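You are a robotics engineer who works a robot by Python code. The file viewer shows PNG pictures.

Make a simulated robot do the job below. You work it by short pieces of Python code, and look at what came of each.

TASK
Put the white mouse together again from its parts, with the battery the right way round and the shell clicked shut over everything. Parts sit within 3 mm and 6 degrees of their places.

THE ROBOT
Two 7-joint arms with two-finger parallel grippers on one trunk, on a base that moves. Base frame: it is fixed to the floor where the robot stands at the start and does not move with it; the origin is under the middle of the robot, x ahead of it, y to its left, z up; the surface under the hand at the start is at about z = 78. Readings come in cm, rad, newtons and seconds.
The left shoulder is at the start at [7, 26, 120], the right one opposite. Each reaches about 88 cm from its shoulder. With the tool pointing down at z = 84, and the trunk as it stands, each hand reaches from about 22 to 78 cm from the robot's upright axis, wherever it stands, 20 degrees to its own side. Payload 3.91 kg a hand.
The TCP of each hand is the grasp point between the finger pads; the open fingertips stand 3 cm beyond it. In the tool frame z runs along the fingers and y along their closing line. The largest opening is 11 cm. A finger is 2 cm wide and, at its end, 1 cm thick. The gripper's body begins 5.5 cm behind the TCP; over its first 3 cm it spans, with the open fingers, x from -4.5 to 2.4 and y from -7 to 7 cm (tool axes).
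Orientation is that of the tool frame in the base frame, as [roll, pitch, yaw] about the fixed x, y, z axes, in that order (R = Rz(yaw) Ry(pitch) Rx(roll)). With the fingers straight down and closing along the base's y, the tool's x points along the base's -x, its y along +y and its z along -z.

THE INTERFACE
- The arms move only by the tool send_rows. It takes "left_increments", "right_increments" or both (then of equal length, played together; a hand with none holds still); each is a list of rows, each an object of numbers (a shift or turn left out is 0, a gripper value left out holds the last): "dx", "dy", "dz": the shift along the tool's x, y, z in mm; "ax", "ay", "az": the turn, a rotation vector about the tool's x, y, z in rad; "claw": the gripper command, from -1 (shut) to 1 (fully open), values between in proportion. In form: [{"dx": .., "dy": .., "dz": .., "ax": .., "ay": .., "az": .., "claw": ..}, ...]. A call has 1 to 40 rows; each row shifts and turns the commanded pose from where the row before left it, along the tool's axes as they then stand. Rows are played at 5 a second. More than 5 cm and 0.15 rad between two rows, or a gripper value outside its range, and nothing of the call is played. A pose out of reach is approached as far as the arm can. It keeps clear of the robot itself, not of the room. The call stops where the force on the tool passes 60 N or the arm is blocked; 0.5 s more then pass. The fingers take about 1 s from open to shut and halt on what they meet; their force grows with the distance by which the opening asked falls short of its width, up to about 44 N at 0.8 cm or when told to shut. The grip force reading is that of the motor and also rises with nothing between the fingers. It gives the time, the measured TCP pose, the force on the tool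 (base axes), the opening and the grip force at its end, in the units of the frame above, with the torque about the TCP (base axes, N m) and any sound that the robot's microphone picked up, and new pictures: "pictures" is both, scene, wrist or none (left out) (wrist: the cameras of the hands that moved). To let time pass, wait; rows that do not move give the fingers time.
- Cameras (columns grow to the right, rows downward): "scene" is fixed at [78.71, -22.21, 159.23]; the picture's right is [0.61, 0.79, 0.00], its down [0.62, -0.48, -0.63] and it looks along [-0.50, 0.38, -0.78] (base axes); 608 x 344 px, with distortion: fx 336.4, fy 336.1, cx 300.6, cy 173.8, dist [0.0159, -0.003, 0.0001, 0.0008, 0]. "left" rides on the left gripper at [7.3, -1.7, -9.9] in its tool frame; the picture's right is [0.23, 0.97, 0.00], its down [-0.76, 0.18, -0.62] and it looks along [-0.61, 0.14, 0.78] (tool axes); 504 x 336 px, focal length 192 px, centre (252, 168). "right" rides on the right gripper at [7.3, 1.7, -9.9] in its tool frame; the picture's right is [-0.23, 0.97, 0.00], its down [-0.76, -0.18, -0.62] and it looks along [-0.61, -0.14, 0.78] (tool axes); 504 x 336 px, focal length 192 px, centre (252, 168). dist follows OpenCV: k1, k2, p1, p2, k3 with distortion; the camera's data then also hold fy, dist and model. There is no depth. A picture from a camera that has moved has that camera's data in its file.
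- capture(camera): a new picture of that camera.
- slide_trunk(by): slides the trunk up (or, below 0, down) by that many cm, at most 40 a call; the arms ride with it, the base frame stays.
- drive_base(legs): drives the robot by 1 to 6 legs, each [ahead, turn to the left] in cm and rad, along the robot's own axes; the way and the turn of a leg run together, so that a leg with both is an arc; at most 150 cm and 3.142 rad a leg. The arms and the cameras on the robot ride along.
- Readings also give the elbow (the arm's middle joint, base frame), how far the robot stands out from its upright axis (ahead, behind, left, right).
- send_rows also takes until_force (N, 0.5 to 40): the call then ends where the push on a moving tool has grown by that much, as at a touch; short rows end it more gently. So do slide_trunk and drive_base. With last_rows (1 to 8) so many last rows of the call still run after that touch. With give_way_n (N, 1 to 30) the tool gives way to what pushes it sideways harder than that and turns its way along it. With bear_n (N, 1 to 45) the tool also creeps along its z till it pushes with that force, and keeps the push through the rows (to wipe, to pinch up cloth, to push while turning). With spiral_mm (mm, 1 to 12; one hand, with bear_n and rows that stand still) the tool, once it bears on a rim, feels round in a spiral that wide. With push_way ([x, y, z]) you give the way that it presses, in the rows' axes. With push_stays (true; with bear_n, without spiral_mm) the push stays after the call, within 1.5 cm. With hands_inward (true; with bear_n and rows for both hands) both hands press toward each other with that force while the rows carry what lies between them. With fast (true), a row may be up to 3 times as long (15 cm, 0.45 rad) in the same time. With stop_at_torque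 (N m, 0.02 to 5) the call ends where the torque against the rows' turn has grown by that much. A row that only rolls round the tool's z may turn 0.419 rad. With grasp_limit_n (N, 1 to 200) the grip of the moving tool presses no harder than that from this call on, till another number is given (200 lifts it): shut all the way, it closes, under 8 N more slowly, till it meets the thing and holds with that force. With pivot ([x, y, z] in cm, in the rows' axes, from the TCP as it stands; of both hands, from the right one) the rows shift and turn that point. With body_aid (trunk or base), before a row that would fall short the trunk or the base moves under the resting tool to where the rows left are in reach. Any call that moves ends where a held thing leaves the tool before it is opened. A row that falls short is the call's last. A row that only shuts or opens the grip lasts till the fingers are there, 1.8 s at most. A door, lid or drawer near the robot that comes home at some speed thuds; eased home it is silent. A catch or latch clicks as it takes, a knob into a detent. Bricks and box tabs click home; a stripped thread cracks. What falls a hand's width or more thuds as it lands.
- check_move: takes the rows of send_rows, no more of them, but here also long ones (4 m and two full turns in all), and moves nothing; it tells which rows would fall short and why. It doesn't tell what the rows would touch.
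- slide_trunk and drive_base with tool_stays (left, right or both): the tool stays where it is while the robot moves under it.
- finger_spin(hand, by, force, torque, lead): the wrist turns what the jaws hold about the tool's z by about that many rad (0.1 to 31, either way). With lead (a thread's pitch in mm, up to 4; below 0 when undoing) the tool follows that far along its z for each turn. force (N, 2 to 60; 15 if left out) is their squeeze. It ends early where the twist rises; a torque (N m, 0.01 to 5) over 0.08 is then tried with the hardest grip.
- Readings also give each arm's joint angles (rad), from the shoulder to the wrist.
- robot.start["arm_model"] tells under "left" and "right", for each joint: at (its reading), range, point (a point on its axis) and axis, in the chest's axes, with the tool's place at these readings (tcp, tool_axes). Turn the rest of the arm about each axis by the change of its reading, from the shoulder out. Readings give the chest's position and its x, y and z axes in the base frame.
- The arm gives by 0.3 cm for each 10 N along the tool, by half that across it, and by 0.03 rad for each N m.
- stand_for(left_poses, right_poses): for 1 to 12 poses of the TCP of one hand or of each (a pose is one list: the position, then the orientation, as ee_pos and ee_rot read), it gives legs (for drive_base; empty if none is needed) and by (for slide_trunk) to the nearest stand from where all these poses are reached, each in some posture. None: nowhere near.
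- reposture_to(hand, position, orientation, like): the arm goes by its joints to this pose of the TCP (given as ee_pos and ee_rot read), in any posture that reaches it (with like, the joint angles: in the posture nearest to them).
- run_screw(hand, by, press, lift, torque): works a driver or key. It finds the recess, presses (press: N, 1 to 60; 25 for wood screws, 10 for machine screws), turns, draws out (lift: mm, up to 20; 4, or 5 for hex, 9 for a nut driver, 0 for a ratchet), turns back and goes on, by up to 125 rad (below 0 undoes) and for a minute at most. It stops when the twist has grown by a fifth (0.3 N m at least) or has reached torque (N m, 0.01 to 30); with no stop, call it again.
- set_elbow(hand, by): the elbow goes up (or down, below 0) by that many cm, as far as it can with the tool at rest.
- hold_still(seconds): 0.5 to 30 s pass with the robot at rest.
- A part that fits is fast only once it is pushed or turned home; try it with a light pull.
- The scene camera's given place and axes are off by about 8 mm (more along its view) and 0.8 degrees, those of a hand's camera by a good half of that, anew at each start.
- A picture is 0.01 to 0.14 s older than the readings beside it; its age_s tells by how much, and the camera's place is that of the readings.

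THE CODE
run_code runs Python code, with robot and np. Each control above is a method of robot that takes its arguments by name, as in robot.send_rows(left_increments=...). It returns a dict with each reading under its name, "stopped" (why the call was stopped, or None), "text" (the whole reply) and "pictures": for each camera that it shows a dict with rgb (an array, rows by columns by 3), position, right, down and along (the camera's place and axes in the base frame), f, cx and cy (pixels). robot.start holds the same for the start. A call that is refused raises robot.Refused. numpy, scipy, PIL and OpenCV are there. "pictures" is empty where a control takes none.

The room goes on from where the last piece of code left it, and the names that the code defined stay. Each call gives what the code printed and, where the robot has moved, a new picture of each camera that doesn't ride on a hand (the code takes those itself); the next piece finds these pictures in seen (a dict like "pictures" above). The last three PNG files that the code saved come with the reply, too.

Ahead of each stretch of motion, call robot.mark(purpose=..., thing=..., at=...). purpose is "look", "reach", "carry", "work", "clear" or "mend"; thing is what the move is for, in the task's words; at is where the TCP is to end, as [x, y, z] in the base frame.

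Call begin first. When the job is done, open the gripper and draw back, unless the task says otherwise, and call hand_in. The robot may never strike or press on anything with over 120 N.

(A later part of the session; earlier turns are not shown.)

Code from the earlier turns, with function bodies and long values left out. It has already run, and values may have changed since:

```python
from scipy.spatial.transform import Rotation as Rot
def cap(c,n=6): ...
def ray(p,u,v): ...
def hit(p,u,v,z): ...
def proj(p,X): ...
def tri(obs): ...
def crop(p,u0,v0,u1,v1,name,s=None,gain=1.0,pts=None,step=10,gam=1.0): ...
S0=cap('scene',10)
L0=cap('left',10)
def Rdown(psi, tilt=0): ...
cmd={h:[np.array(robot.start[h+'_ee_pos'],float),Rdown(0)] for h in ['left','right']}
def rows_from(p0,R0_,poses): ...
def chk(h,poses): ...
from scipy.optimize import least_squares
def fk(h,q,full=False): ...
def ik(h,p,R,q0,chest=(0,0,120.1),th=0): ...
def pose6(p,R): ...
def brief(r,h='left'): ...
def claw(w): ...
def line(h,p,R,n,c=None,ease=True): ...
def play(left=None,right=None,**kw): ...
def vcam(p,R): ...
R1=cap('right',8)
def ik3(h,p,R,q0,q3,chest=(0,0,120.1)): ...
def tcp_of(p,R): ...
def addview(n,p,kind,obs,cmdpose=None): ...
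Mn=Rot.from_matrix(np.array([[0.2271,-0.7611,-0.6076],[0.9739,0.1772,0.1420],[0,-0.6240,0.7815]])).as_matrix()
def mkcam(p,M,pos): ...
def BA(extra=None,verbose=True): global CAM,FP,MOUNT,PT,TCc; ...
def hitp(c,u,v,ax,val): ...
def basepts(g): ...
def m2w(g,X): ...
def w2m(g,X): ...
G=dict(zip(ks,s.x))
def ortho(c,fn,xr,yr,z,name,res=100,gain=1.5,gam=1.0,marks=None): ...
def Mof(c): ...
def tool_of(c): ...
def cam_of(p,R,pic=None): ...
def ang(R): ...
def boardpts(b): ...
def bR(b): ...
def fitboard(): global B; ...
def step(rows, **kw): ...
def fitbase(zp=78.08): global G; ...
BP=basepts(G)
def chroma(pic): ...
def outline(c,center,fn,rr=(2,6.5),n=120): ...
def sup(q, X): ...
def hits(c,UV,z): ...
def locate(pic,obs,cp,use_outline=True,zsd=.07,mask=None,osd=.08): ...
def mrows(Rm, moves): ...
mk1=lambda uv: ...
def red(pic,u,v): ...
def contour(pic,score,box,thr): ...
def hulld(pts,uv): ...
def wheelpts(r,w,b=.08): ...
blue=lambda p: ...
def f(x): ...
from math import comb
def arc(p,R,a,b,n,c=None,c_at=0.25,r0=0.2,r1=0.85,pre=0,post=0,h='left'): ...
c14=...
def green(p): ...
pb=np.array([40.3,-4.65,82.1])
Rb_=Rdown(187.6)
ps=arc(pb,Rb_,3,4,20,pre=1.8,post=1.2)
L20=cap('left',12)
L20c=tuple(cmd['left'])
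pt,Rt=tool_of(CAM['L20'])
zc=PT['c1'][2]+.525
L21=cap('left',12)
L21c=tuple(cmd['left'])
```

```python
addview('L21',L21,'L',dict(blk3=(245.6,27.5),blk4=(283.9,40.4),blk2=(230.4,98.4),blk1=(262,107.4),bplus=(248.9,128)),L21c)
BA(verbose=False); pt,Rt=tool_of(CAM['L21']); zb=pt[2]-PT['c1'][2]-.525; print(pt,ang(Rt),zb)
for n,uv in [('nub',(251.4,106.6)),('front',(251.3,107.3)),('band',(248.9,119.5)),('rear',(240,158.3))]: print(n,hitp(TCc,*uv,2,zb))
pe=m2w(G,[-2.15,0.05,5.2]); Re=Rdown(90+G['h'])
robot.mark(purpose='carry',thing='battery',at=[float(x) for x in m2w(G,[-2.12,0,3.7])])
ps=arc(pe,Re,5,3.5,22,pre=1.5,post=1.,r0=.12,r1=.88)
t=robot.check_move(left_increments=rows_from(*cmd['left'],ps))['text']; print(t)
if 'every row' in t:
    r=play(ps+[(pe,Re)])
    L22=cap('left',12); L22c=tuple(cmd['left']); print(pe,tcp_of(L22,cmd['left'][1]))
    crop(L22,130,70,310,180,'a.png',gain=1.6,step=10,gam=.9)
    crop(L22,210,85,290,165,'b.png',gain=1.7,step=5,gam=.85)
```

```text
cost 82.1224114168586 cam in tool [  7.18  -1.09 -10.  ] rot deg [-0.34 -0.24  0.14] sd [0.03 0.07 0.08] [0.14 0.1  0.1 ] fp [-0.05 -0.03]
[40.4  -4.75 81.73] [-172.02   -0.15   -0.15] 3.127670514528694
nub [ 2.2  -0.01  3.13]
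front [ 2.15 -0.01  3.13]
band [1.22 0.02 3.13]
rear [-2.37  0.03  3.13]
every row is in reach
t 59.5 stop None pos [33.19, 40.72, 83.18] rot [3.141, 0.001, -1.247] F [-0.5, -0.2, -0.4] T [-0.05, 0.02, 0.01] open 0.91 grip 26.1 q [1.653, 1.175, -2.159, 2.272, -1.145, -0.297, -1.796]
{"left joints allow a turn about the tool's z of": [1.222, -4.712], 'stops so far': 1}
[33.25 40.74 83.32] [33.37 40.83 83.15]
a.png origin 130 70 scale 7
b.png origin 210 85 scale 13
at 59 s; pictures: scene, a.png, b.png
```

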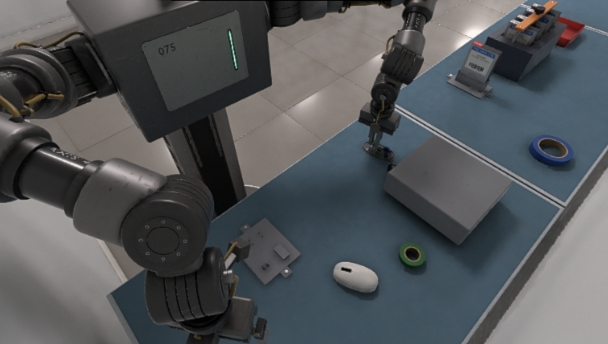

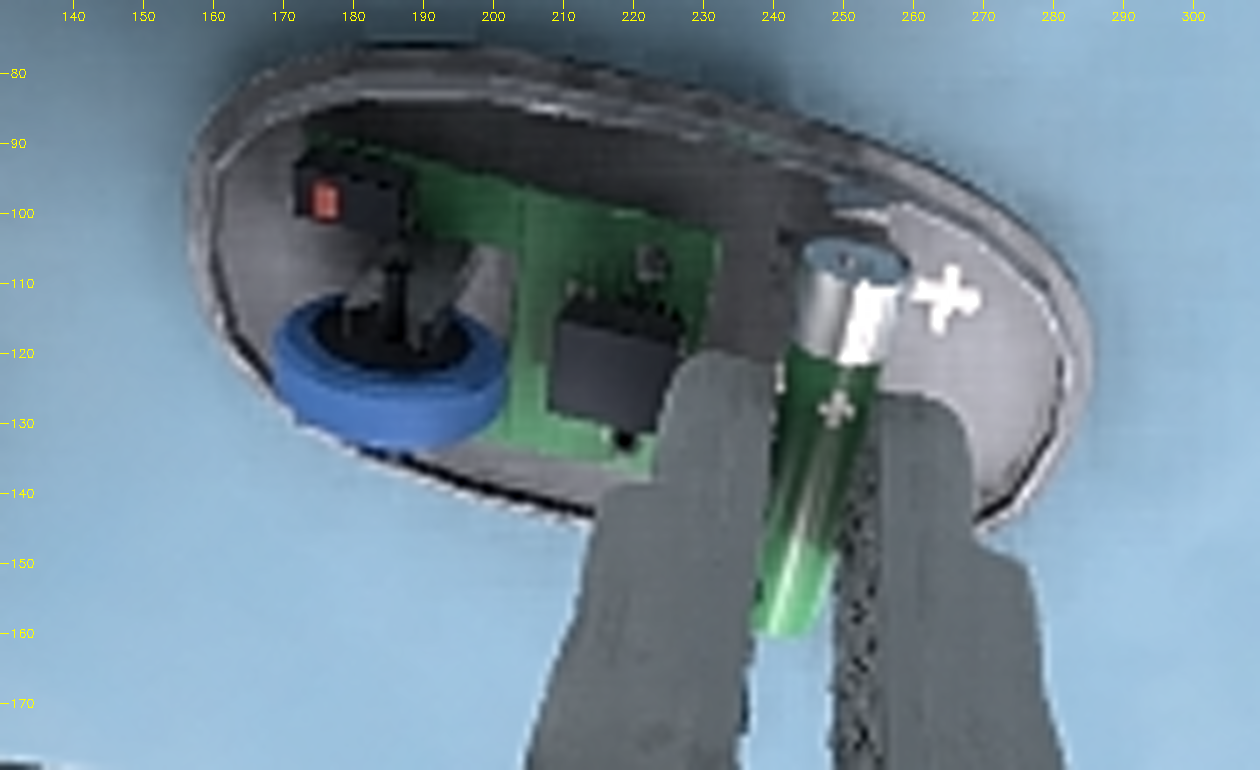

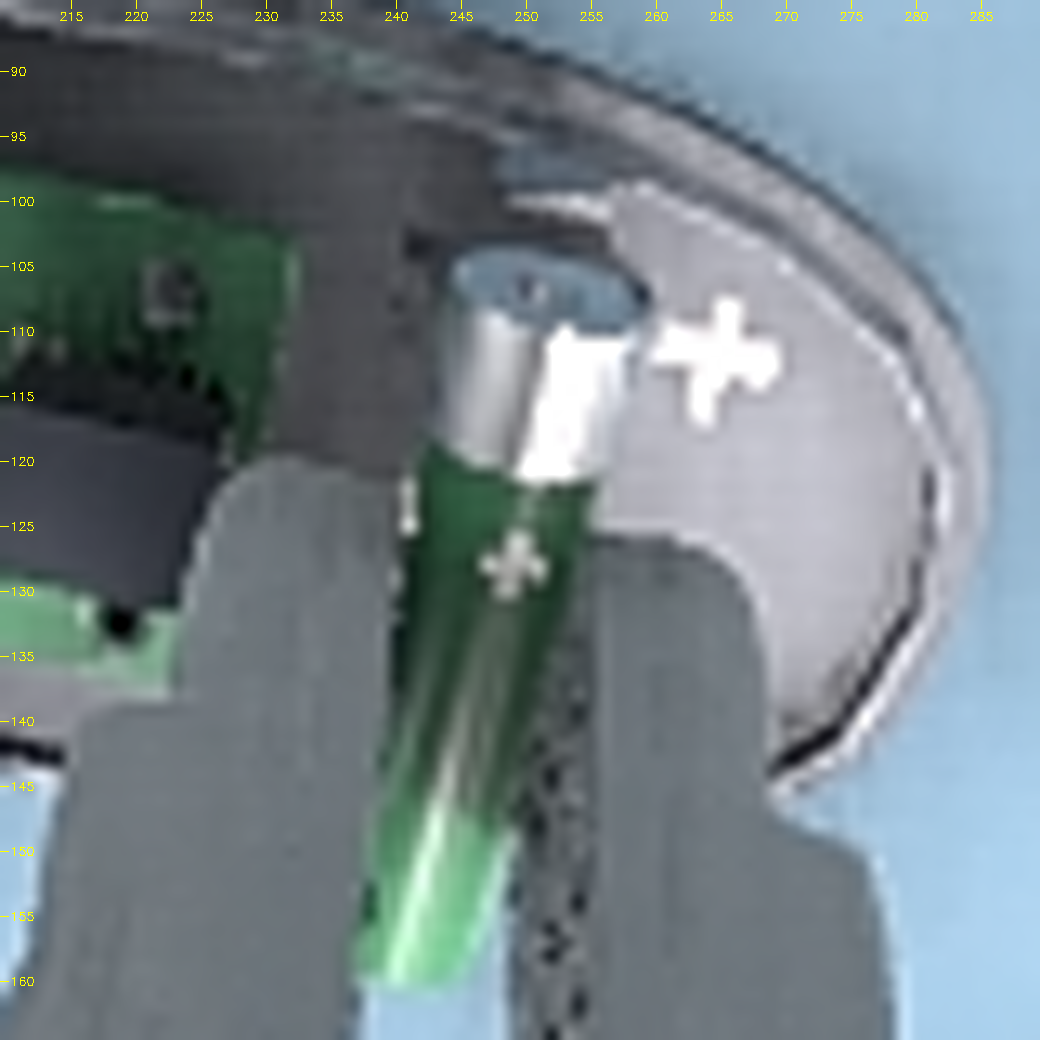

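```python
def sil(q,c,uv): return np.minimum(sup(q,w2m(G,hits(c,uv,G['z']))),sup(q,w2m(G,hits(c,uv,G['z']-.25))))
fitbase(); BP.update(basepts(G))
uvs={v:outline(CAM[v],0,lambda X:m2w(G,X)) for v in ['L2','L1']}
for v in uvs: print(least_squares(lambda q:sil(q,CAM[v],uvs[v]),[0,0,5.35,2.8,2.5],loss='soft_l1',f_scale=.02).x)
SQ=least_squares(lambda q:sil(q,CAM['L2'],uvs['L2']),[0,0,5.35,2.8,2.5],loss='soft_l1',f_scale=.02).x; SQ[1]=0
def locate(pic,obs,cp,zsd=.07,mask=None,osd=.08,x0=None):
    Rr=Rot.from_matrix(Mof(pic)@Mn.T); p0=0.6*tcp_of(pic,Rr)+0.4*(cp[0]+[0.05,0,-0.05])
    def mk(x): return cam_of(p0+x[:3],Rot.from_rotvec(x[3:])*Rr,pic)
    uv=None
    def f(x):
        c=mk(x); r=[x/[.3,.3,zsd,.002,.002,.03]]
        if obs: r.append(((proj(c,m2w(G,[BP[k] for k in obs]))-list(obs.values()))/.35).ravel())
        if uv is not None:
            e=sil(SQ,c,uv); r.append(np.sign(e)*np.sqrt(np.log1p((e/.05)**2))*.05/osd)
        return np.concatenate(r)
    s=least_squares(f,np.zeros(6) if x0 is None else x0); pa=w2m(G,p0+s.x[:3]); ha=ang(Rot.from_rotvec(s.x[3:])*Rr)[0]
    for it in range(2):
        uv=outline(mk(s.x),0,lambda X:m2w(G,X))
        if mask is not None: uv=uv[mask(uv)]
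        s=least_squares(f,s.x)
    locate.uv=uv; print('outline res',np.round(sil(SQ,mk(s.x),uv)[::3],2))
    p=w2m(G,p0+s.x[:3]); R=Rot.from_euler('z',-G['h'],degrees=True)*Rot.from_rotvec(s.x[3:])*Rr
    print('pts only',pa,round(ha-G['h'],2),'| all',p,ang(R),'corr',s.x[:3],s.x[3:]*1000,'n',len(uv),'res',np.round(s.fun[6:6+2*len(obs)]*.35,1))
    return p,R,mk(s.x)
mk2=lambda uv:~((uv[:,1]>138)&(uv[:,0]>208)&(uv[:,0]<273))
pm,Rm,c22=locate(L22,dict(plus=(264.5,112.2),swR=tuple(red(L22,176,98))),L22c,mask=mk2)
X,e=tri([(CAM['L2'],254.4,134.7),(CAM['L3'],213.1,119.7),(CAM['L3b'],212.5,119.4),(c22,252.6,100.4)]); cP=w2m(G,X); print('plus contact top',cP,e)
print('minus contact top',w2m(G,hit(CAM['L2'],207.4,121.7,X[2])))
for n,x in [('nub',2.2),('front',2.15),('rear',-2.33)]: print(n,pm+Rm.apply([x,0,zb]))
print('ribs',[w2m(G,hit(c14,*uv,G['z']+z)) for uv,z in [((224,148.6),.4),((224.2,146.7),.4),((222.8,156),0),((254.2,162),0),((222.2,159.6),.4)]])
cw=contour(L22,(blue(L22)/(L22['f32'].mean(2)+5)),(164,105,206,140),.55)
s=least_squares(lambda x:hulld(proj(c22,m2w(G,wheelpts(1.13,.33)+[x[0],0,x[1]])),cw),[2.4,1.9],loss='cauchy',f_scale=.4); print('wheel x,z',s.x)
```

```text
18.424877857012536 {'x': 35.304, 'y': 41.357, 'z': 78.127, 'h': 18.072, 'py': 1.146, 'hs': 0.179, 'hp': 0.885, 'ff': 2.807, 'fr': 2.005, 'fi': 0.445, 'fo': 0.797, 'fh': 2.284, 'r1': -1.348, 'r2': -2.685, 'ry': 1.389, 'mx': -3.408, 'my': 1.323, 'sx': 3.165, 'sy': 1.304}
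[-0.06  0.01  5.29  2.86  2.62]
[-0.1   0.01  5.34  2.86  2.57]
outline res [-0.01 -0.02 -0.02 -0.41 -0.02  0.01  0.05  0.06  0.07  0.08  0.06  0.02 -0.01 -0.03 -0.02  0.03 -0.02  0.03 -0.03 -0.03  0.03  0.04  0.02 -0.
 -0.01 -0.04]
pts only [-2.11 -0.07  5.1 ] 90.12 | all [-2.08 -0.04  5.06] [90.02  0.15 -0.12] corr [ 0.02 -0.09  0.  ] [ 0.27 -0.55 -6.88] n 77 res [ 0.7 -0.   0.2 -0. ]
plus contact top [-2.12 -2.34  0.81] [array([0.2, 0. ]), array([-0.2,  0. ]), array([-0.2, -0.1]), array([ 0.1, -0.4])]
minus contact top [-2.17  2.39  0.81]
nub [-2.07 -2.25  1.94]
front [-2.07 -2.2   1.94]
rear [-2.07  2.28  1.93]
ribs [array([-1.54,  1.38,  0.4 ]), array([-1.35,  1.39,  0.4 ]), array([-2.6 ,  1.38,  0.  ]), array([-2.6 , -1.42,  0.  ]), array([-2.69,  1.37,  0.4 ])]
wheel x,z [2.42 1.93]
at 59 s; pictures: none, as the robot has not moved
```

```python
r=step(mrows(Rm,[(-.04,0,-.25),(0,0,-.25),(0,0,-.2),(0,0,-.2)]+[(0,0,-.15)]*5+[(0,0,0)]),until_force=3)
L23=cap('left',12); L23c=tuple(cmd['left']); print(w2m(G,tcp_of(L23,cmd['left'][1])),w2m(G,r['left_ee_pos']))
crop(L23,130,70,310,180,'a.png',gain=1.6,step=10,gam=.9)
crop(L23,210,85,290,165,'b.png',gain=1.7,step=5,gam=.85)
```

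```text
t 61.1 stop stopped in row 6 (left hand): the force on the tool changed by as much as was asked; the commanded pose now lies on the row's line, as far along as the tool got pos [33.24, 40.63, 82.43] rot [-3.14, 0.0, -1.25] F [0.1, 0.7, 0.1] T [0.0, 0.01, -0.03] open 0.91 grip 26.0 q [1.625, 1.169, -2.161, 2.258, -1.124, -0.318, -1.81]
{"left joints allow a turn about the tool's z of": [1.047, -4.712], 'stops so far': 1, 'stopped in row 6 (left hand)': "the force on the tool changed by as much as was asked; the commanded pose now lies on the row's line, as far along as the tool got"}
[-2.08  0.03  4.38] [-2.19 -0.05  4.3 ]
a.png origin 130 70 scale 7
b.png origin 210 85 scale 13
at 61 s; pictures: scene, a.png, b.png
```

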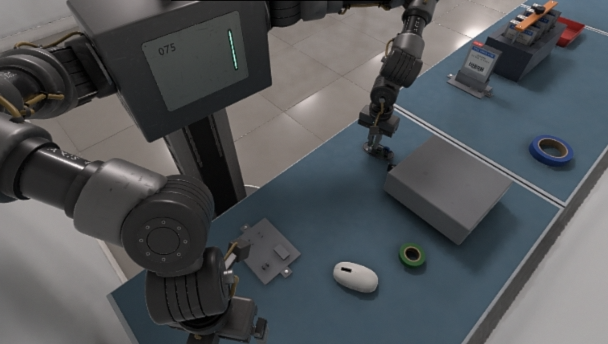

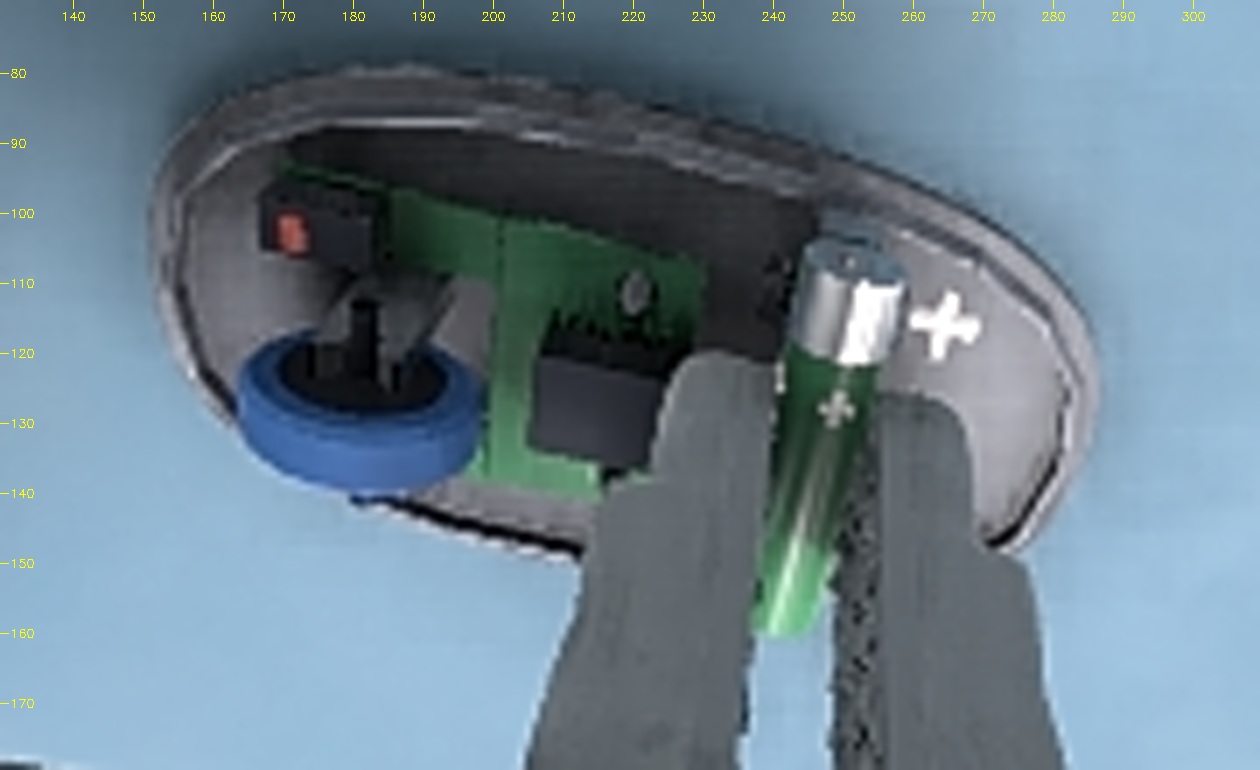

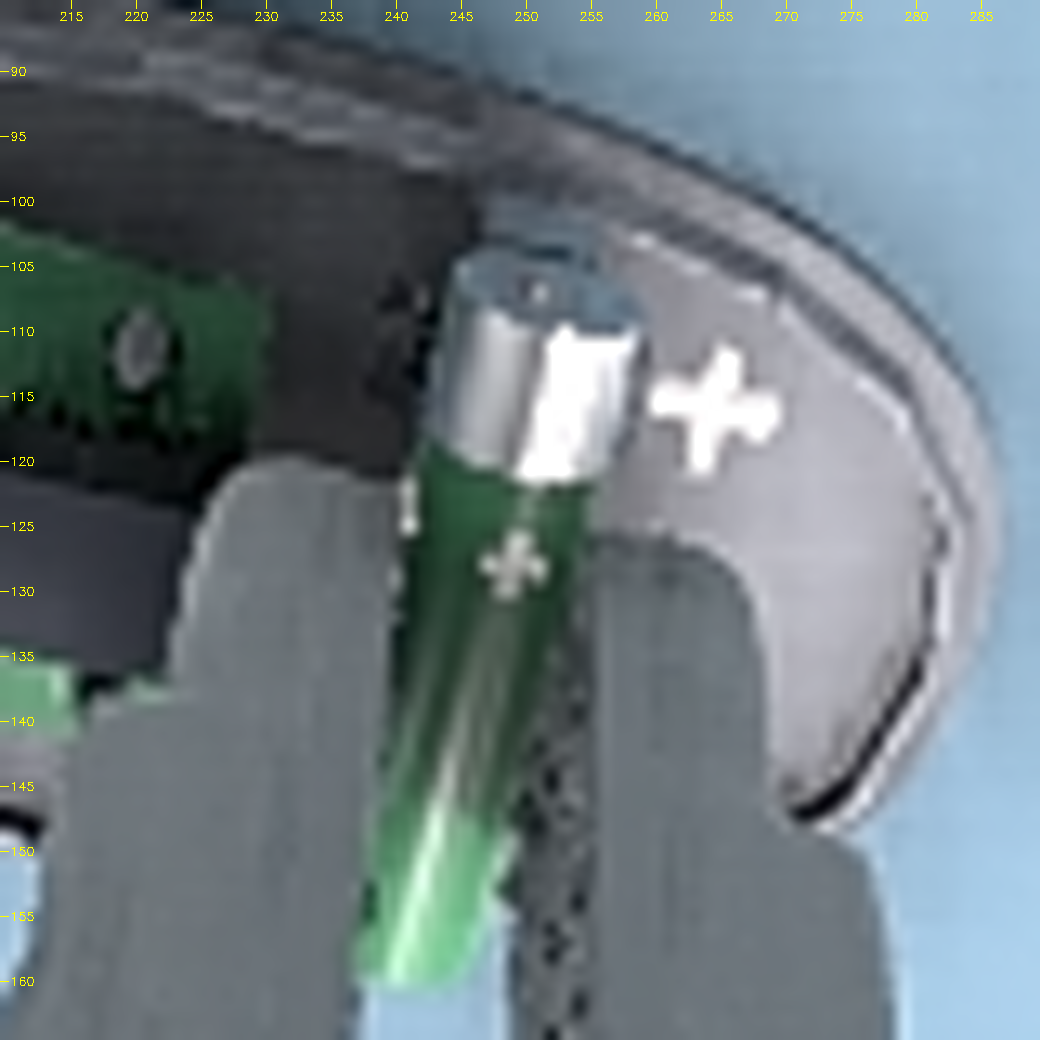

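```python
pm,Rm,c23=locate(L23,dict(plus=(264.3,116.2),swR=tuple(red(L23,171,103))),L23c,mask=mk2)
for n,x in [('nub',2.2),('rear',-2.33)]: print(n,pm+Rm.apply([x,0,zb]))
robot.mark(purpose='work',thing='battery',at=[float(x) for x in m2w(G,[-2.12,0,3.7])])
r=step([dict(dz=1.2),dict(dz=1.0),dict(dz=0),dict(dz=0),dict(dz=0)])
Rz_=Rot.from_euler('z',-G['h'],degrees=True)
print('F',Rz_.apply(r['left_mean force']),'T',Rz_.apply(r['left_ft_torque']))
```

```text
outline res [-0.01 -0.01 -0.01 -0.01 -0.4  -0.32  0.02  0.07  0.1   0.1   0.09  0.08  0.03 -0.   -0.02 -0.03 -0.02  0.04  0.03  0.05  0.04 -0.    0.01  0.05
 -0.01 -0.01 -0.03]
pts only [-2.17 -0.1   4.31] 89.72 | all [-2.14 -0.07  4.26] [89.71  0.06 -0.12] corr [-0.03 -0.06 -0.06] [ 0.33 -0.41 -8.45] n 80 res [ 0.5 -0.1  0.3 -0.1]
nub [-2.15 -2.27  1.14]
rear [-2.12  2.26  1.13]
t 62.2 stop None pos [33.28, 40.73, 82.31] rot [-3.14, 0.0, -1.25] F [0.3, 0.1, 0.0] T [0.0, 0.02, -0.02] open 0.91 grip 26.6 q [1.616, 1.168, -2.161, 2.253, -1.117, -0.321, -1.815]
{'left_mean force': [-0.4, 0.51, 0.16], 'right_mean force': [-0.32, -0.17, 0.2], "left joints allow a turn about the tool's z of": [1.047, -4.712], 'stops so far': 1}
F [-0.22  0.61  0.16] T [ 0.01  0.02 -0.02]
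at 62 s; pictures: scene
```

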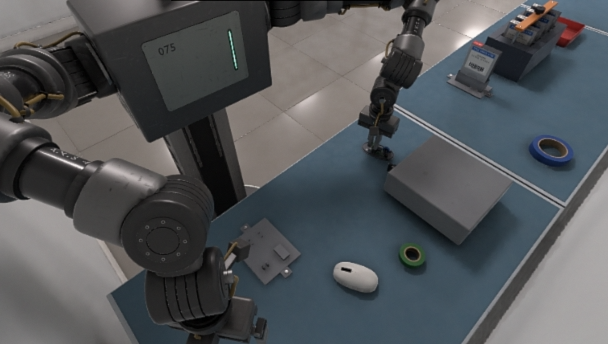

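```python
L24=cap('left',12); L24c=tuple(cmd['left'])
def white(pic,u,v,rad=5,thr=175):
    a=pic['f32'][int(v)-rad:int(v)+rad+1,int(u)-rad:int(u)+rad+1].mean(2); w=np.clip(a-thr,0,20); Y,X=np.mgrid[int(v)-rad:int(v)+rad+1,int(u)-rad:int(u)+rad+1]; return np.array([(w*X).sum(),(w*Y).sum()])/w.sum()
print(white(L22,265,112),white(L23,265,116),white(L24,265,117))
pm,Rm,c24=locate(L24,dict(plus=tuple(white(L24,265,117)),swR=tuple(red(L24,170,104))),L24c,mask=mk2)
crop(L24,195,85,290,165,'b.png',gain=2,step=5,gam=.75)
```

```text
[264.85 111.96] [264.77 115.97] [265.96 115.27]
outline res [-0.02  0.01 -0.01 -0.38 -0.42 -0.33 -0.02  0.04  0.07  0.08  0.08  0.05  0.02 -0.02 -0.04 -0.04 -0.04 -0.01  0.05 -0.03 -0.05  0.04  0.    0.01
 -0.01  0.   -0.02]
pts only [-2.09  0.1   4.  ] 88.29 | all [-2.07  0.1   3.99] [88.29  0.1  -0.21] corr [-0.    0.14 -0.03] [  0.3   -0.36 -34.91] n 81 res [0.2 0.1 0.3 0. ]
b.png origin 195 85 scale 13
at 62 s; pictures: b.png
```

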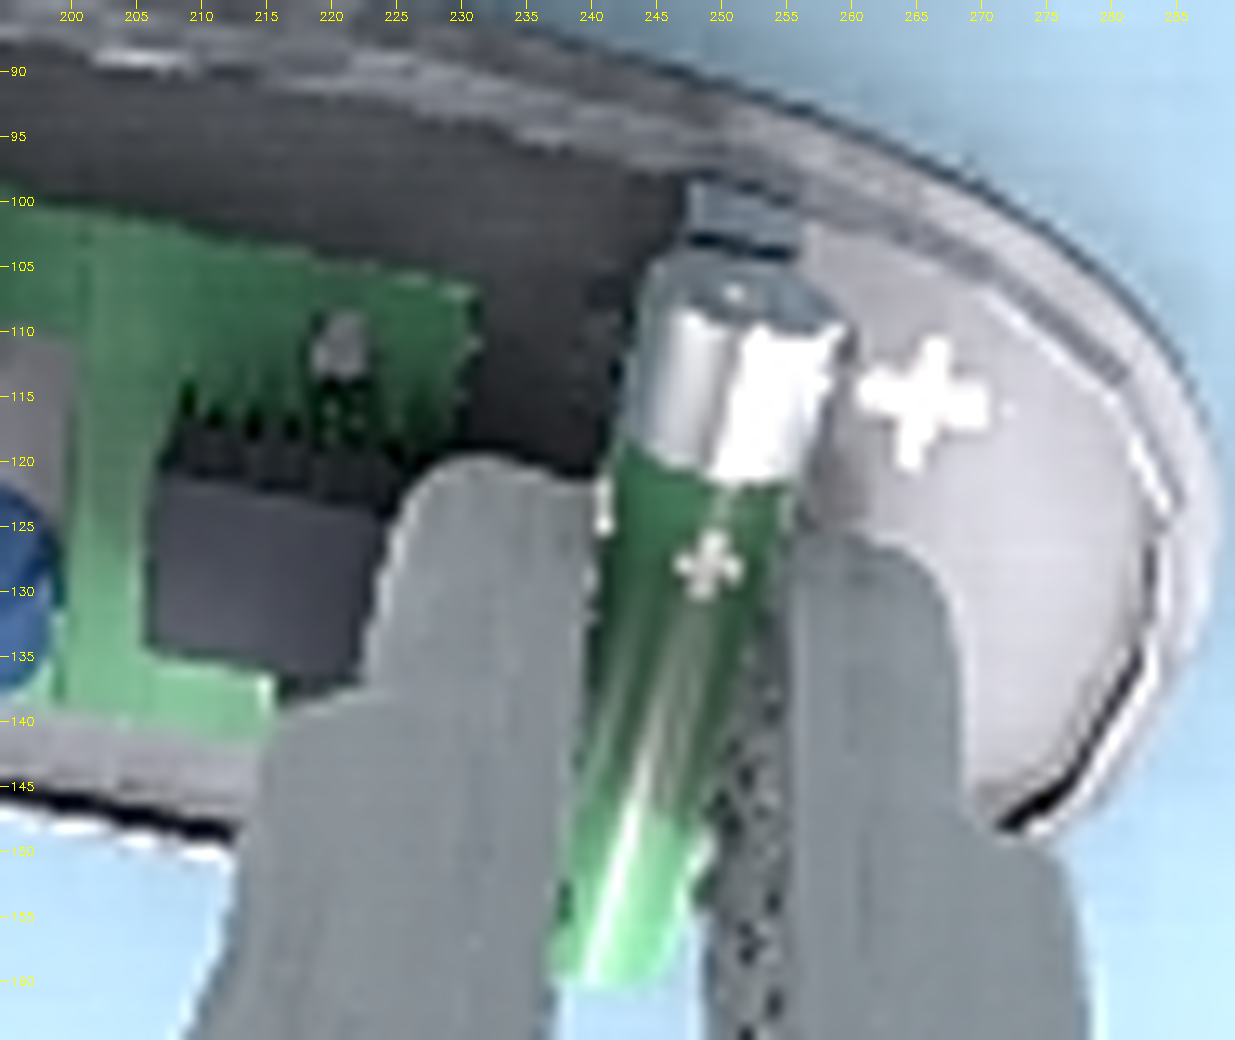

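```python
r=step(mrows(Rm,[(-.04,-.02,-.12,0,0,1.5)]+[(0,0,-.13)]*6+[(0,0,0)]),until_force=6)
L25=cap('left',12); L25c=tuple(cmd['left']); print(w2m(G,tcp_of(L25,cmd['left'][1])),w2m(G,r['left_ee_pos']))
pm,Rm,c25=locate(L25,dict(plus=tuple(white(L25,266,118,6,165)),swR=tuple(red(L25,168,106))),L25c,mask=mk2)
crop(L25,195,85,295,165,'b.png',gain=2,step=5,gam=.75)
```

```text
t 63.9 stop stopped in row 6 (left hand): the force on the tool changed by as much as was asked; the commanded pose now lies on the row's line, as far along as the tool got pos [33.21, 40.68, 81.85] rot [-3.141, 0.0, -1.226] F [0.1, 0.4, 0.5] T [0.0, 0.02, 0.0] open 0.91 grip 26.0 q [1.606, 1.164, -2.159, 2.248, -1.112, -0.326, -1.792]
{"left joints allow a turn about the tool's z of": [1.222, -4.712], 'stops so far': 1, 'stopped in row 6 (left hand)': "the force on the tool changed by as much as was asked; the commanded pose now lies on the row's line, as far along as the tool got"}
[-2.16 -0.07  3.7 ] [-2.2   0.01  3.72]
outline res [-0.01 -0.01 -0.02 -0.39 -0.34 -0.31  0.02  0.01  0.04  0.04  0.04  0.02 -0.02 -0.04 -0.05 -0.02  0.01  0.03  0.02 -0.05  0.02  0.02  0.   -0.02
 -0.02 -0.02 -0.02]
pts only [-2.08  0.16  3.66] 89.22 | all [-2.07  0.16  3.65] [89.25  0.02 -0.07] corr [ 0.03  0.23 -0.03] [  0.39  -0.37 -43.31] n 79 res [ 0.1  0.1  0.4 -0.1]
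b.png origin 195 85 scale 13
at 64 s; pictures: scene, b.png
```

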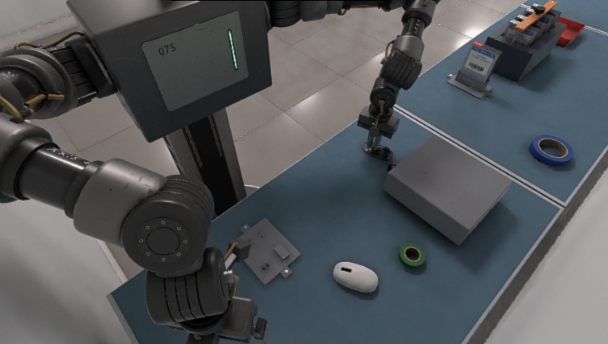

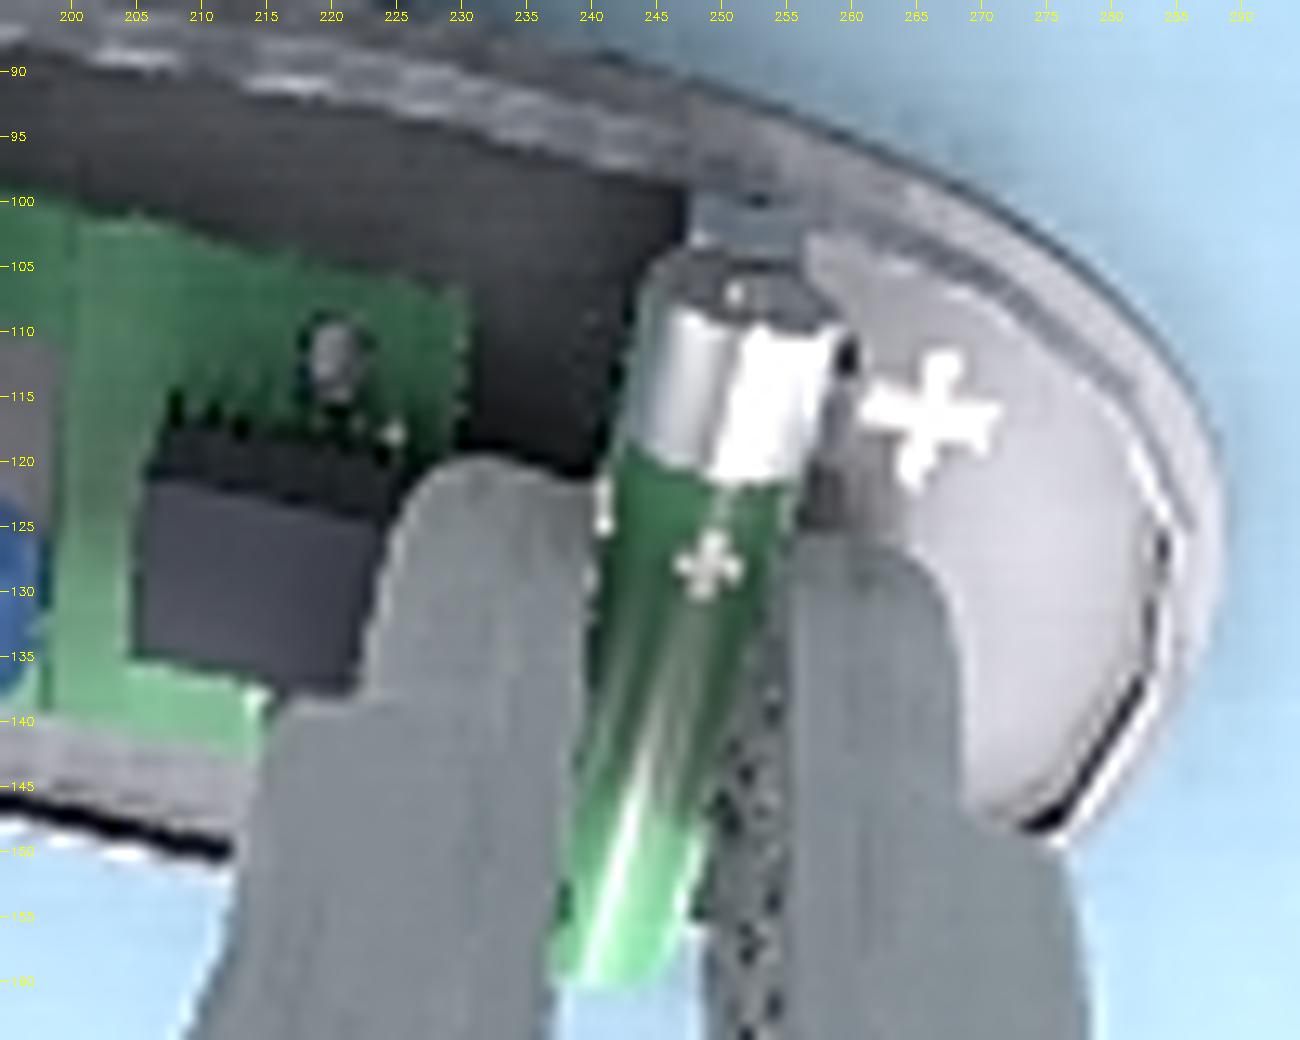

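```python
robot.mark(purpose='clear',thing='battery',at=[33.2,40.7,86])
rows=mrows(Rm,[(-.04,-.05,.03),(0,0,0),(0,0,.3),(0,0,.8),(0,0,1.3),(0,0,1.2),(0,0,.5)]); rows[0]['claw']=claw(1.36)
r=step(rows)
L26=cap('left',12); L26c=tuple(cmd['left'])
crop(L26,150,55,300,155,'a.png',gain=1.7,step=5,gam=.85)
crop(L26,215,70,285,135,'b.png',gain=1.7,step=5,gam=.85)
```

```text
t 65.9 stop None pos [33.21, 40.58, 85.87] rot [-3.14, 0.0, -1.223] F [-0.5, -0.1, -0.1] T [-0.03, 0.0, 0.03] open 1.31 grip 0.0 q [1.712, 1.196, -2.115, 2.328, -1.227, -0.243, -1.717]
{"left joints allow a turn about the tool's z of": [1.222, -4.712], 'stops so far': 1}
a.png origin 150 55 scale 9
b.png origin 215 70 scale 16
at 66 s; pictures: scene, a.png, b.png
```

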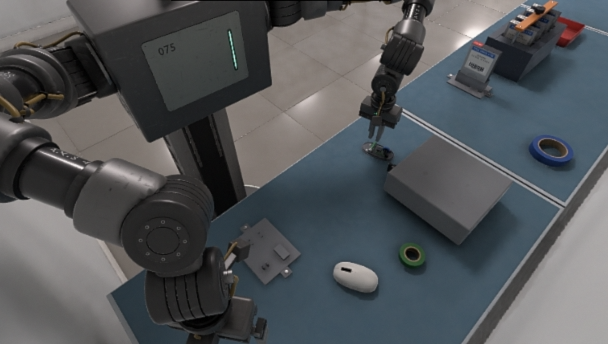

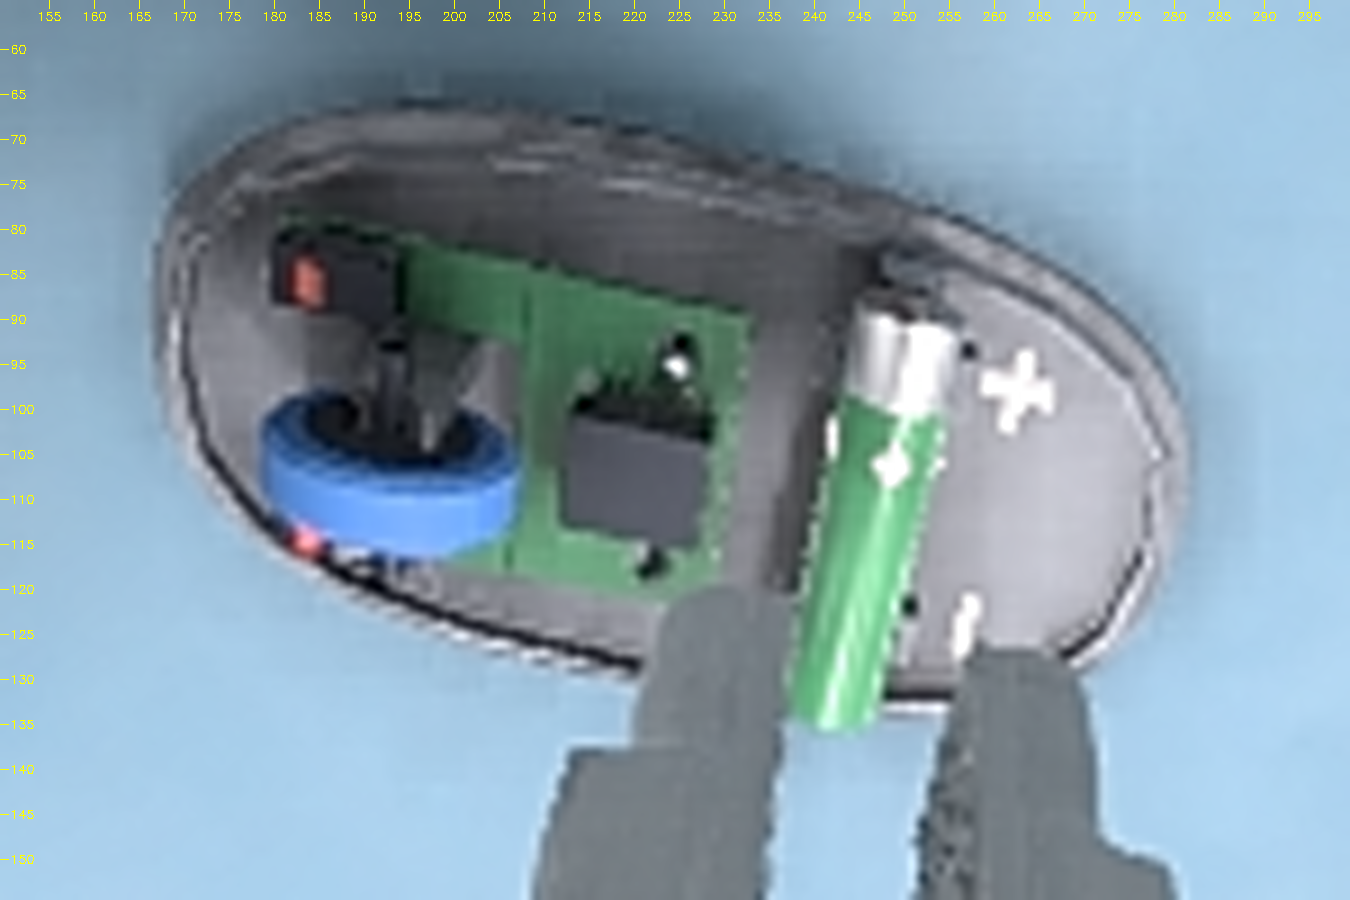

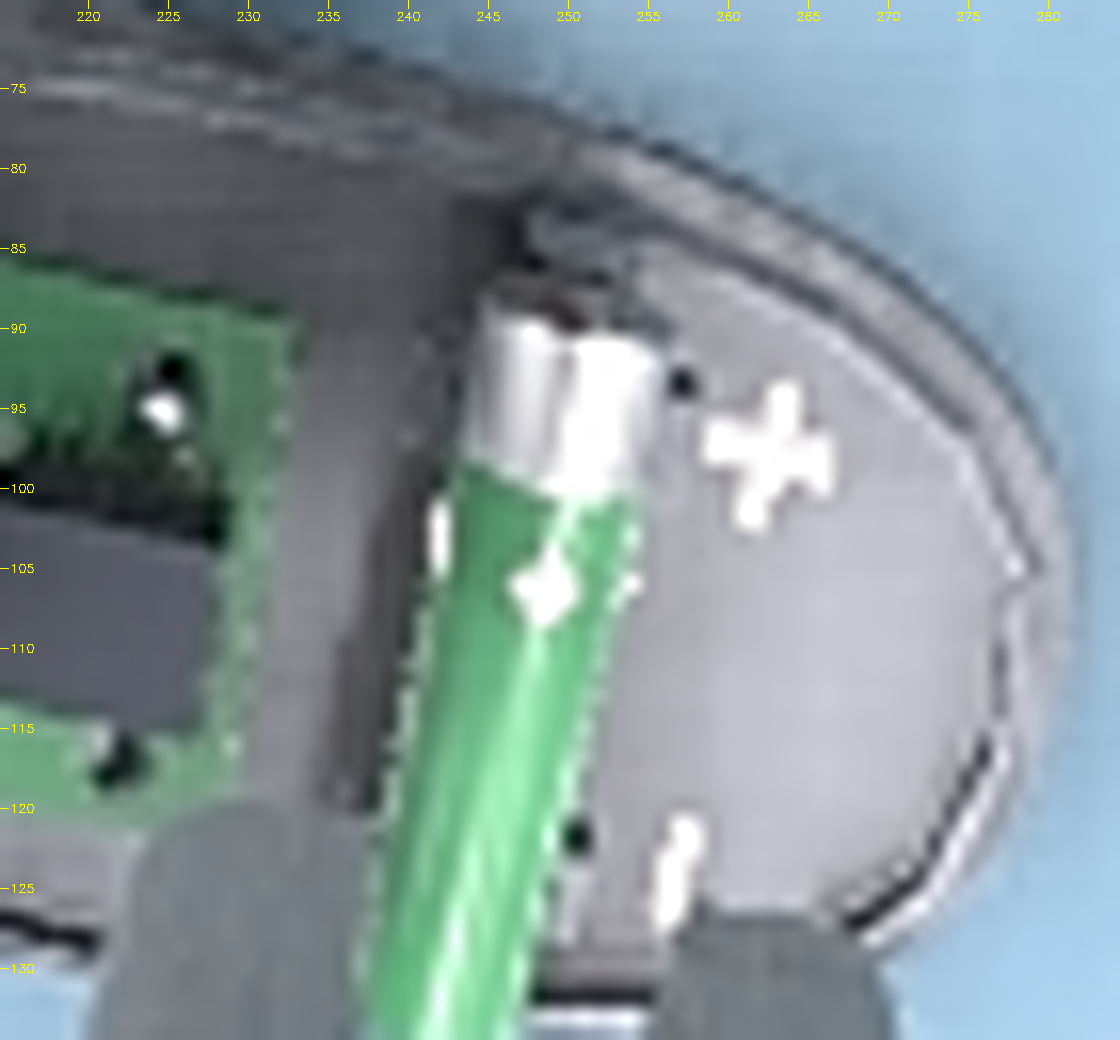

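```python
G['z']=78.06
mk3=lambda uv:~((uv[:,1]>120)&(uv[:,0]>215)&(uv[:,0]<273))
pm,Rm,c26=locate(L26,dict(plus=(262.4,98),minus=(256.8,124),swR=tuple(red(L26,184,86))),L26c,mask=mk3)
for n,uv,z in [('front',(250.5,88.4),.525),('band',(248.8,99),.525),('bplus',(248.5,106.3),1.05),('reartop',(241.9,135.8),1.05),('contact',(251,86.6),.8),('pinR',(224.6,95.1),.85)]: print(n,w2m(G,hit(c26,*uv,G['z']+z)))
print('in-hand:',[hitp(TCc,*uv,2,z) for uv,z in [((251.3,107.3),3.13),((248.9,128),2.6),((240.5,160.6),2.6)]])
Rr=Rot.from_matrix(Mof(L26)@Mn.T); pw_=0.5*tcp_of(L26,Rr)+0.25*(np.array(r['left_ee_pos'])+L26c[0])+[0.04,0,0]
h2=ang(Rr)[0]-ang(Rm)[0]; o2=pw_-Rot.from_euler('z',h2,degrees=True).apply(pm); print('base now',o2,h2)
print(PT['slot1'],PT['slot2'])
def seq(keys):
    out=[];p0,a0=cmd['left'][0],110
    for p,a in keys:
        n=max(1,int(np.ceil(abs(a-a0)/30)))
        for i in range(1,n+1): out.append((p0+(np.array(p)-p0)*i/n,Rdown(a0+(a-a0)*i/n)))
        p0,a0=np.array(p,float),a
    return out
chk('left',seq([([38,28,92],100),([61.5,6.8,88],31),([61.5,6.8,82],31),([61.5,6.8,90],31),([38,22,90],130),([35.3,41.2,87],200.5),([35.3,41.2,82],200.5)]))
chk('left',seq([([38,28,92],140),([61.5,6.8,88],211),([61.5,6.8,82],211),([61.5,6.8,90],211),([38,22,90],310),([35.3,41.2,87],380.5),([35.3,41.2,82],380.5)]))
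```

```text
outline res [-0.05 -0.   -0.01 -0.01 -0.16 -0.36 -0.06 -0.33  0.07  0.09  0.1   0.09  0.09  0.05  0.01 -0.01 -0.   -0.04 -0.02  0.01  0.03 -0.    0.01 -0.01
  0.    0.01 -0.03 -0.03 -0.03]
pts only [-2.21  0.13  7.76] 88.76 | all [-2.18  0.14  7.77] [88.86  0.09 -0.09] corr [-0.12  0.17 -0.07] [  0.58  -0.52 -51.33] n 86 res [ 0.4 -0.1 -0.2 -0.1  0.9 -0. ]
front [-2.11 -2.07  0.53]
band [-2.14 -1.14  0.53]
bplus [-2.21 -0.68  1.05]
reartop [-2.14  2.36  1.05]
contact [-2.1 -2.3  0.8]
pinR [-0.   -1.15  0.85]
in-hand: [array([ 2.15, -0.01,  3.13]), array([0.82, 0.11, 2.6 ]), array([-2.2 ,  0.07,  2.6 ])]
base now [35.4  41.28 78.13] 21.012849178964686
[58.04  4.73 80.19] [60.18  6.01 80.8 ]
every row is in reach
every row is in reach
at 66 s; pictures: scene
```

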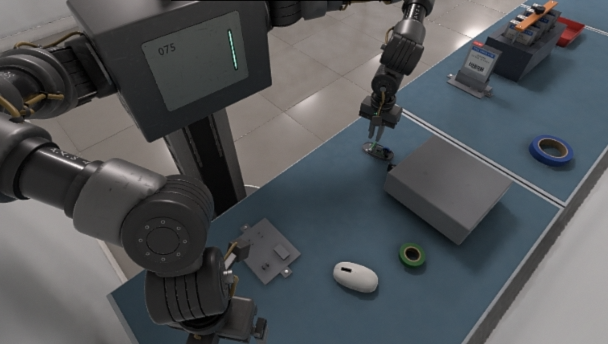

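```python
G_old=dict(G); G.update(x=o2[0],y=o2[1],h=h2,z=78.08)
print('box',tri([(CAM['L0'],231,23),(CAM['L1'],354.5,69.5),(CAM['S0'],385.5,177.5)]))
ZT=77.8
def shellcont(p,box):
    a=p['f32']; sc=(a[...,0]-a[...,2])/(a.mean(2)+5); u0,v0,u1,v1=box
    bg=np.median(sc[v0:v0+3,u0:u1]); return contour(p,sc,box,bg*0.35)
def shellpts(a,b,n,H,m,xs):
    out=[]; t=np.linspace(0,2*np.pi,64,endpoint=False); cx=np.sign(np.cos(t))*abs(np.cos(t))**(2/n); cy=np.sign(np.sin(t))*abs(np.sin(t))**(2/n)
    for ph in np.linspace(0,np.pi/2-.05,14):
        z=np.sin(ph)**(2/m); k=np.cos(ph)**(2/m); out.append(np.c_[a*k*cx+xs*(1-k),b*k*cy,np.full(64,H*z)])
    return np.vstack(out)
SC={'L0':shellcont(L0,(50,32,132,114)),'R1':shellcont(R1,(394,90,465,150)),'S0':shellcont(S0,(325,254,386,299))}
def f(x):
    X=Rot.from_euler('z',x[2],degrees=True).apply(shellpts(x[3],x[4],2.6,x[5],x[6],x[7]))+[x[0],x[1],ZT]
    return np.concatenate([hulld(proj(CAM[v],X),SC[v]) for v in SC])
s=least_squares(f,[61.5,6.8,211,5.3,2.85,3,2.3,0],loss='soft_l1',f_scale=.5); SH=s.x; print(SH,np.median(abs(s.fun)))
print('tape',hit(CAM['S0'],412,255,79))
```

```text
box (array([47.32, 30.74, 84.84]), [array([-3.6, -1.3]), array([-2. , -2.1]), array([ 0.6, -0.6])])
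[ 61.23   6.65 210.58   5.45   2.99   3.02   3.22  -2.11] 0.21768941054352808
tape [66.22 21.58 79.  ]
at 66 s; pictures: none, as the robot has not moved
```

```python
def bez(C,psi0,psi1,n,c=None,c_at=.15,r0=.05,r1=.92,pre=0):
    p0=cmd['left'][0]; C=[p0+[0,0,pre]]+[np.array(x,float) for x in C]; d=len(C)-1; t=np.linspace(0,1,400)
    Pp=np.vstack([p0,sum(comb(d,i)*((1-t)**(d-i)*t**i)[:,None]*C[i] for i in range(d+1))])
    Ls=np.r_[0,np.cumsum(np.linalg.norm(np.diff(Pp,axis=0),axis=1)+1e-9)]; out=[]; e0=(cmd['left'][1]*Rdown(psi0).inv()).as_rotvec()
    for i in range(1,n+1):
        s=i/n; e=0.08*s+0.72*(3*s*s-2*s**3)+0.2*(10*s**3-15*s**4+6*s**5); q=np.array([np.interp(e*Ls[-1],Ls,Pp[:,k]) for k in range(3)])
        w=float(np.clip((s-r0)/(r1-r0),0,1)); w=0.75*w+0.25*(3*w*w-2*w**3)
        out.append((q,Rot.from_rotvec(e0*(1-w))*Rdown(psi0+w*(psi1-psi0)),c if s>=c_at else None))
    return out
pe=np.array([61.1,6.7,85.8])
ps=bez([[33.5,38,92],[38,20,93],[58,8,92],pe+[0,0,4],pe],110,30.6,18,c=claw(8))
print([np.round(x[0],1).tolist() for x in ps])
t=robot.check_move(left_increments=rows_from(*cmd['left'],ps+[(pe-[0,0,4.5],Rdown(30.6))]))['text']; print(t)
if 'every row' in t:
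    robot.mark(purpose='reach',thing='white shell',at=[61.2,6.65,81.6])
    r=play(ps+[ps[-1]]); print(r['left_elbow'])
    L27=cap('left',12); L27c=tuple(cmd['left']); print(tcp_of(L27,cmd['left'][1]))
    crop(L27,170,35,325,185,'a.png',gain=1.1,step=10)
```

```text
[[33.2, 40.4, 86.5], [33.4, 39.6, 87.4], [33.8, 38.1, 88.4], [34.6, 36.0, 89.4], [35.8, 33.4, 90.2], [37.4, 30.5, 90.8], [39.4, 27.3, 91.3], [41.7, 24.1, 91.6], [44.3, 20.9, 91.7], [47.1, 17.8, 91.6], [50.0, 15.0, 91.4], [52.8, 12.5, 91.0], [55.4, 10.4, 90.5], [57.8, 8.7, 89.8], [59.6, 7.5, 88.8], [60.8, 6.9, 87.5], [61.1, 6.7, 86.3], [61.1, 6.7, 85.8]]
every row is in reach
t 69.9 stop None pos [61.07, 6.65, 85.78] rot [-3.14, -0.004, -2.61] F [0.3, 0.1, -0.3] T [0.03, 0.0, 0.02] open 8.02 grip 0.0 q [1.651, -0.037, -2.149, 1.072, -1.08, 0.342, -3.011]
{"left joints allow a turn about the tool's z of": [0.175, -6.283], 'stops so far': 1}
[44.6, 22.14, 121.23]
[61.16  6.66 85.73]
a.png origin 170 35 scale 7
at 70 s; pictures: scene, a.png
```

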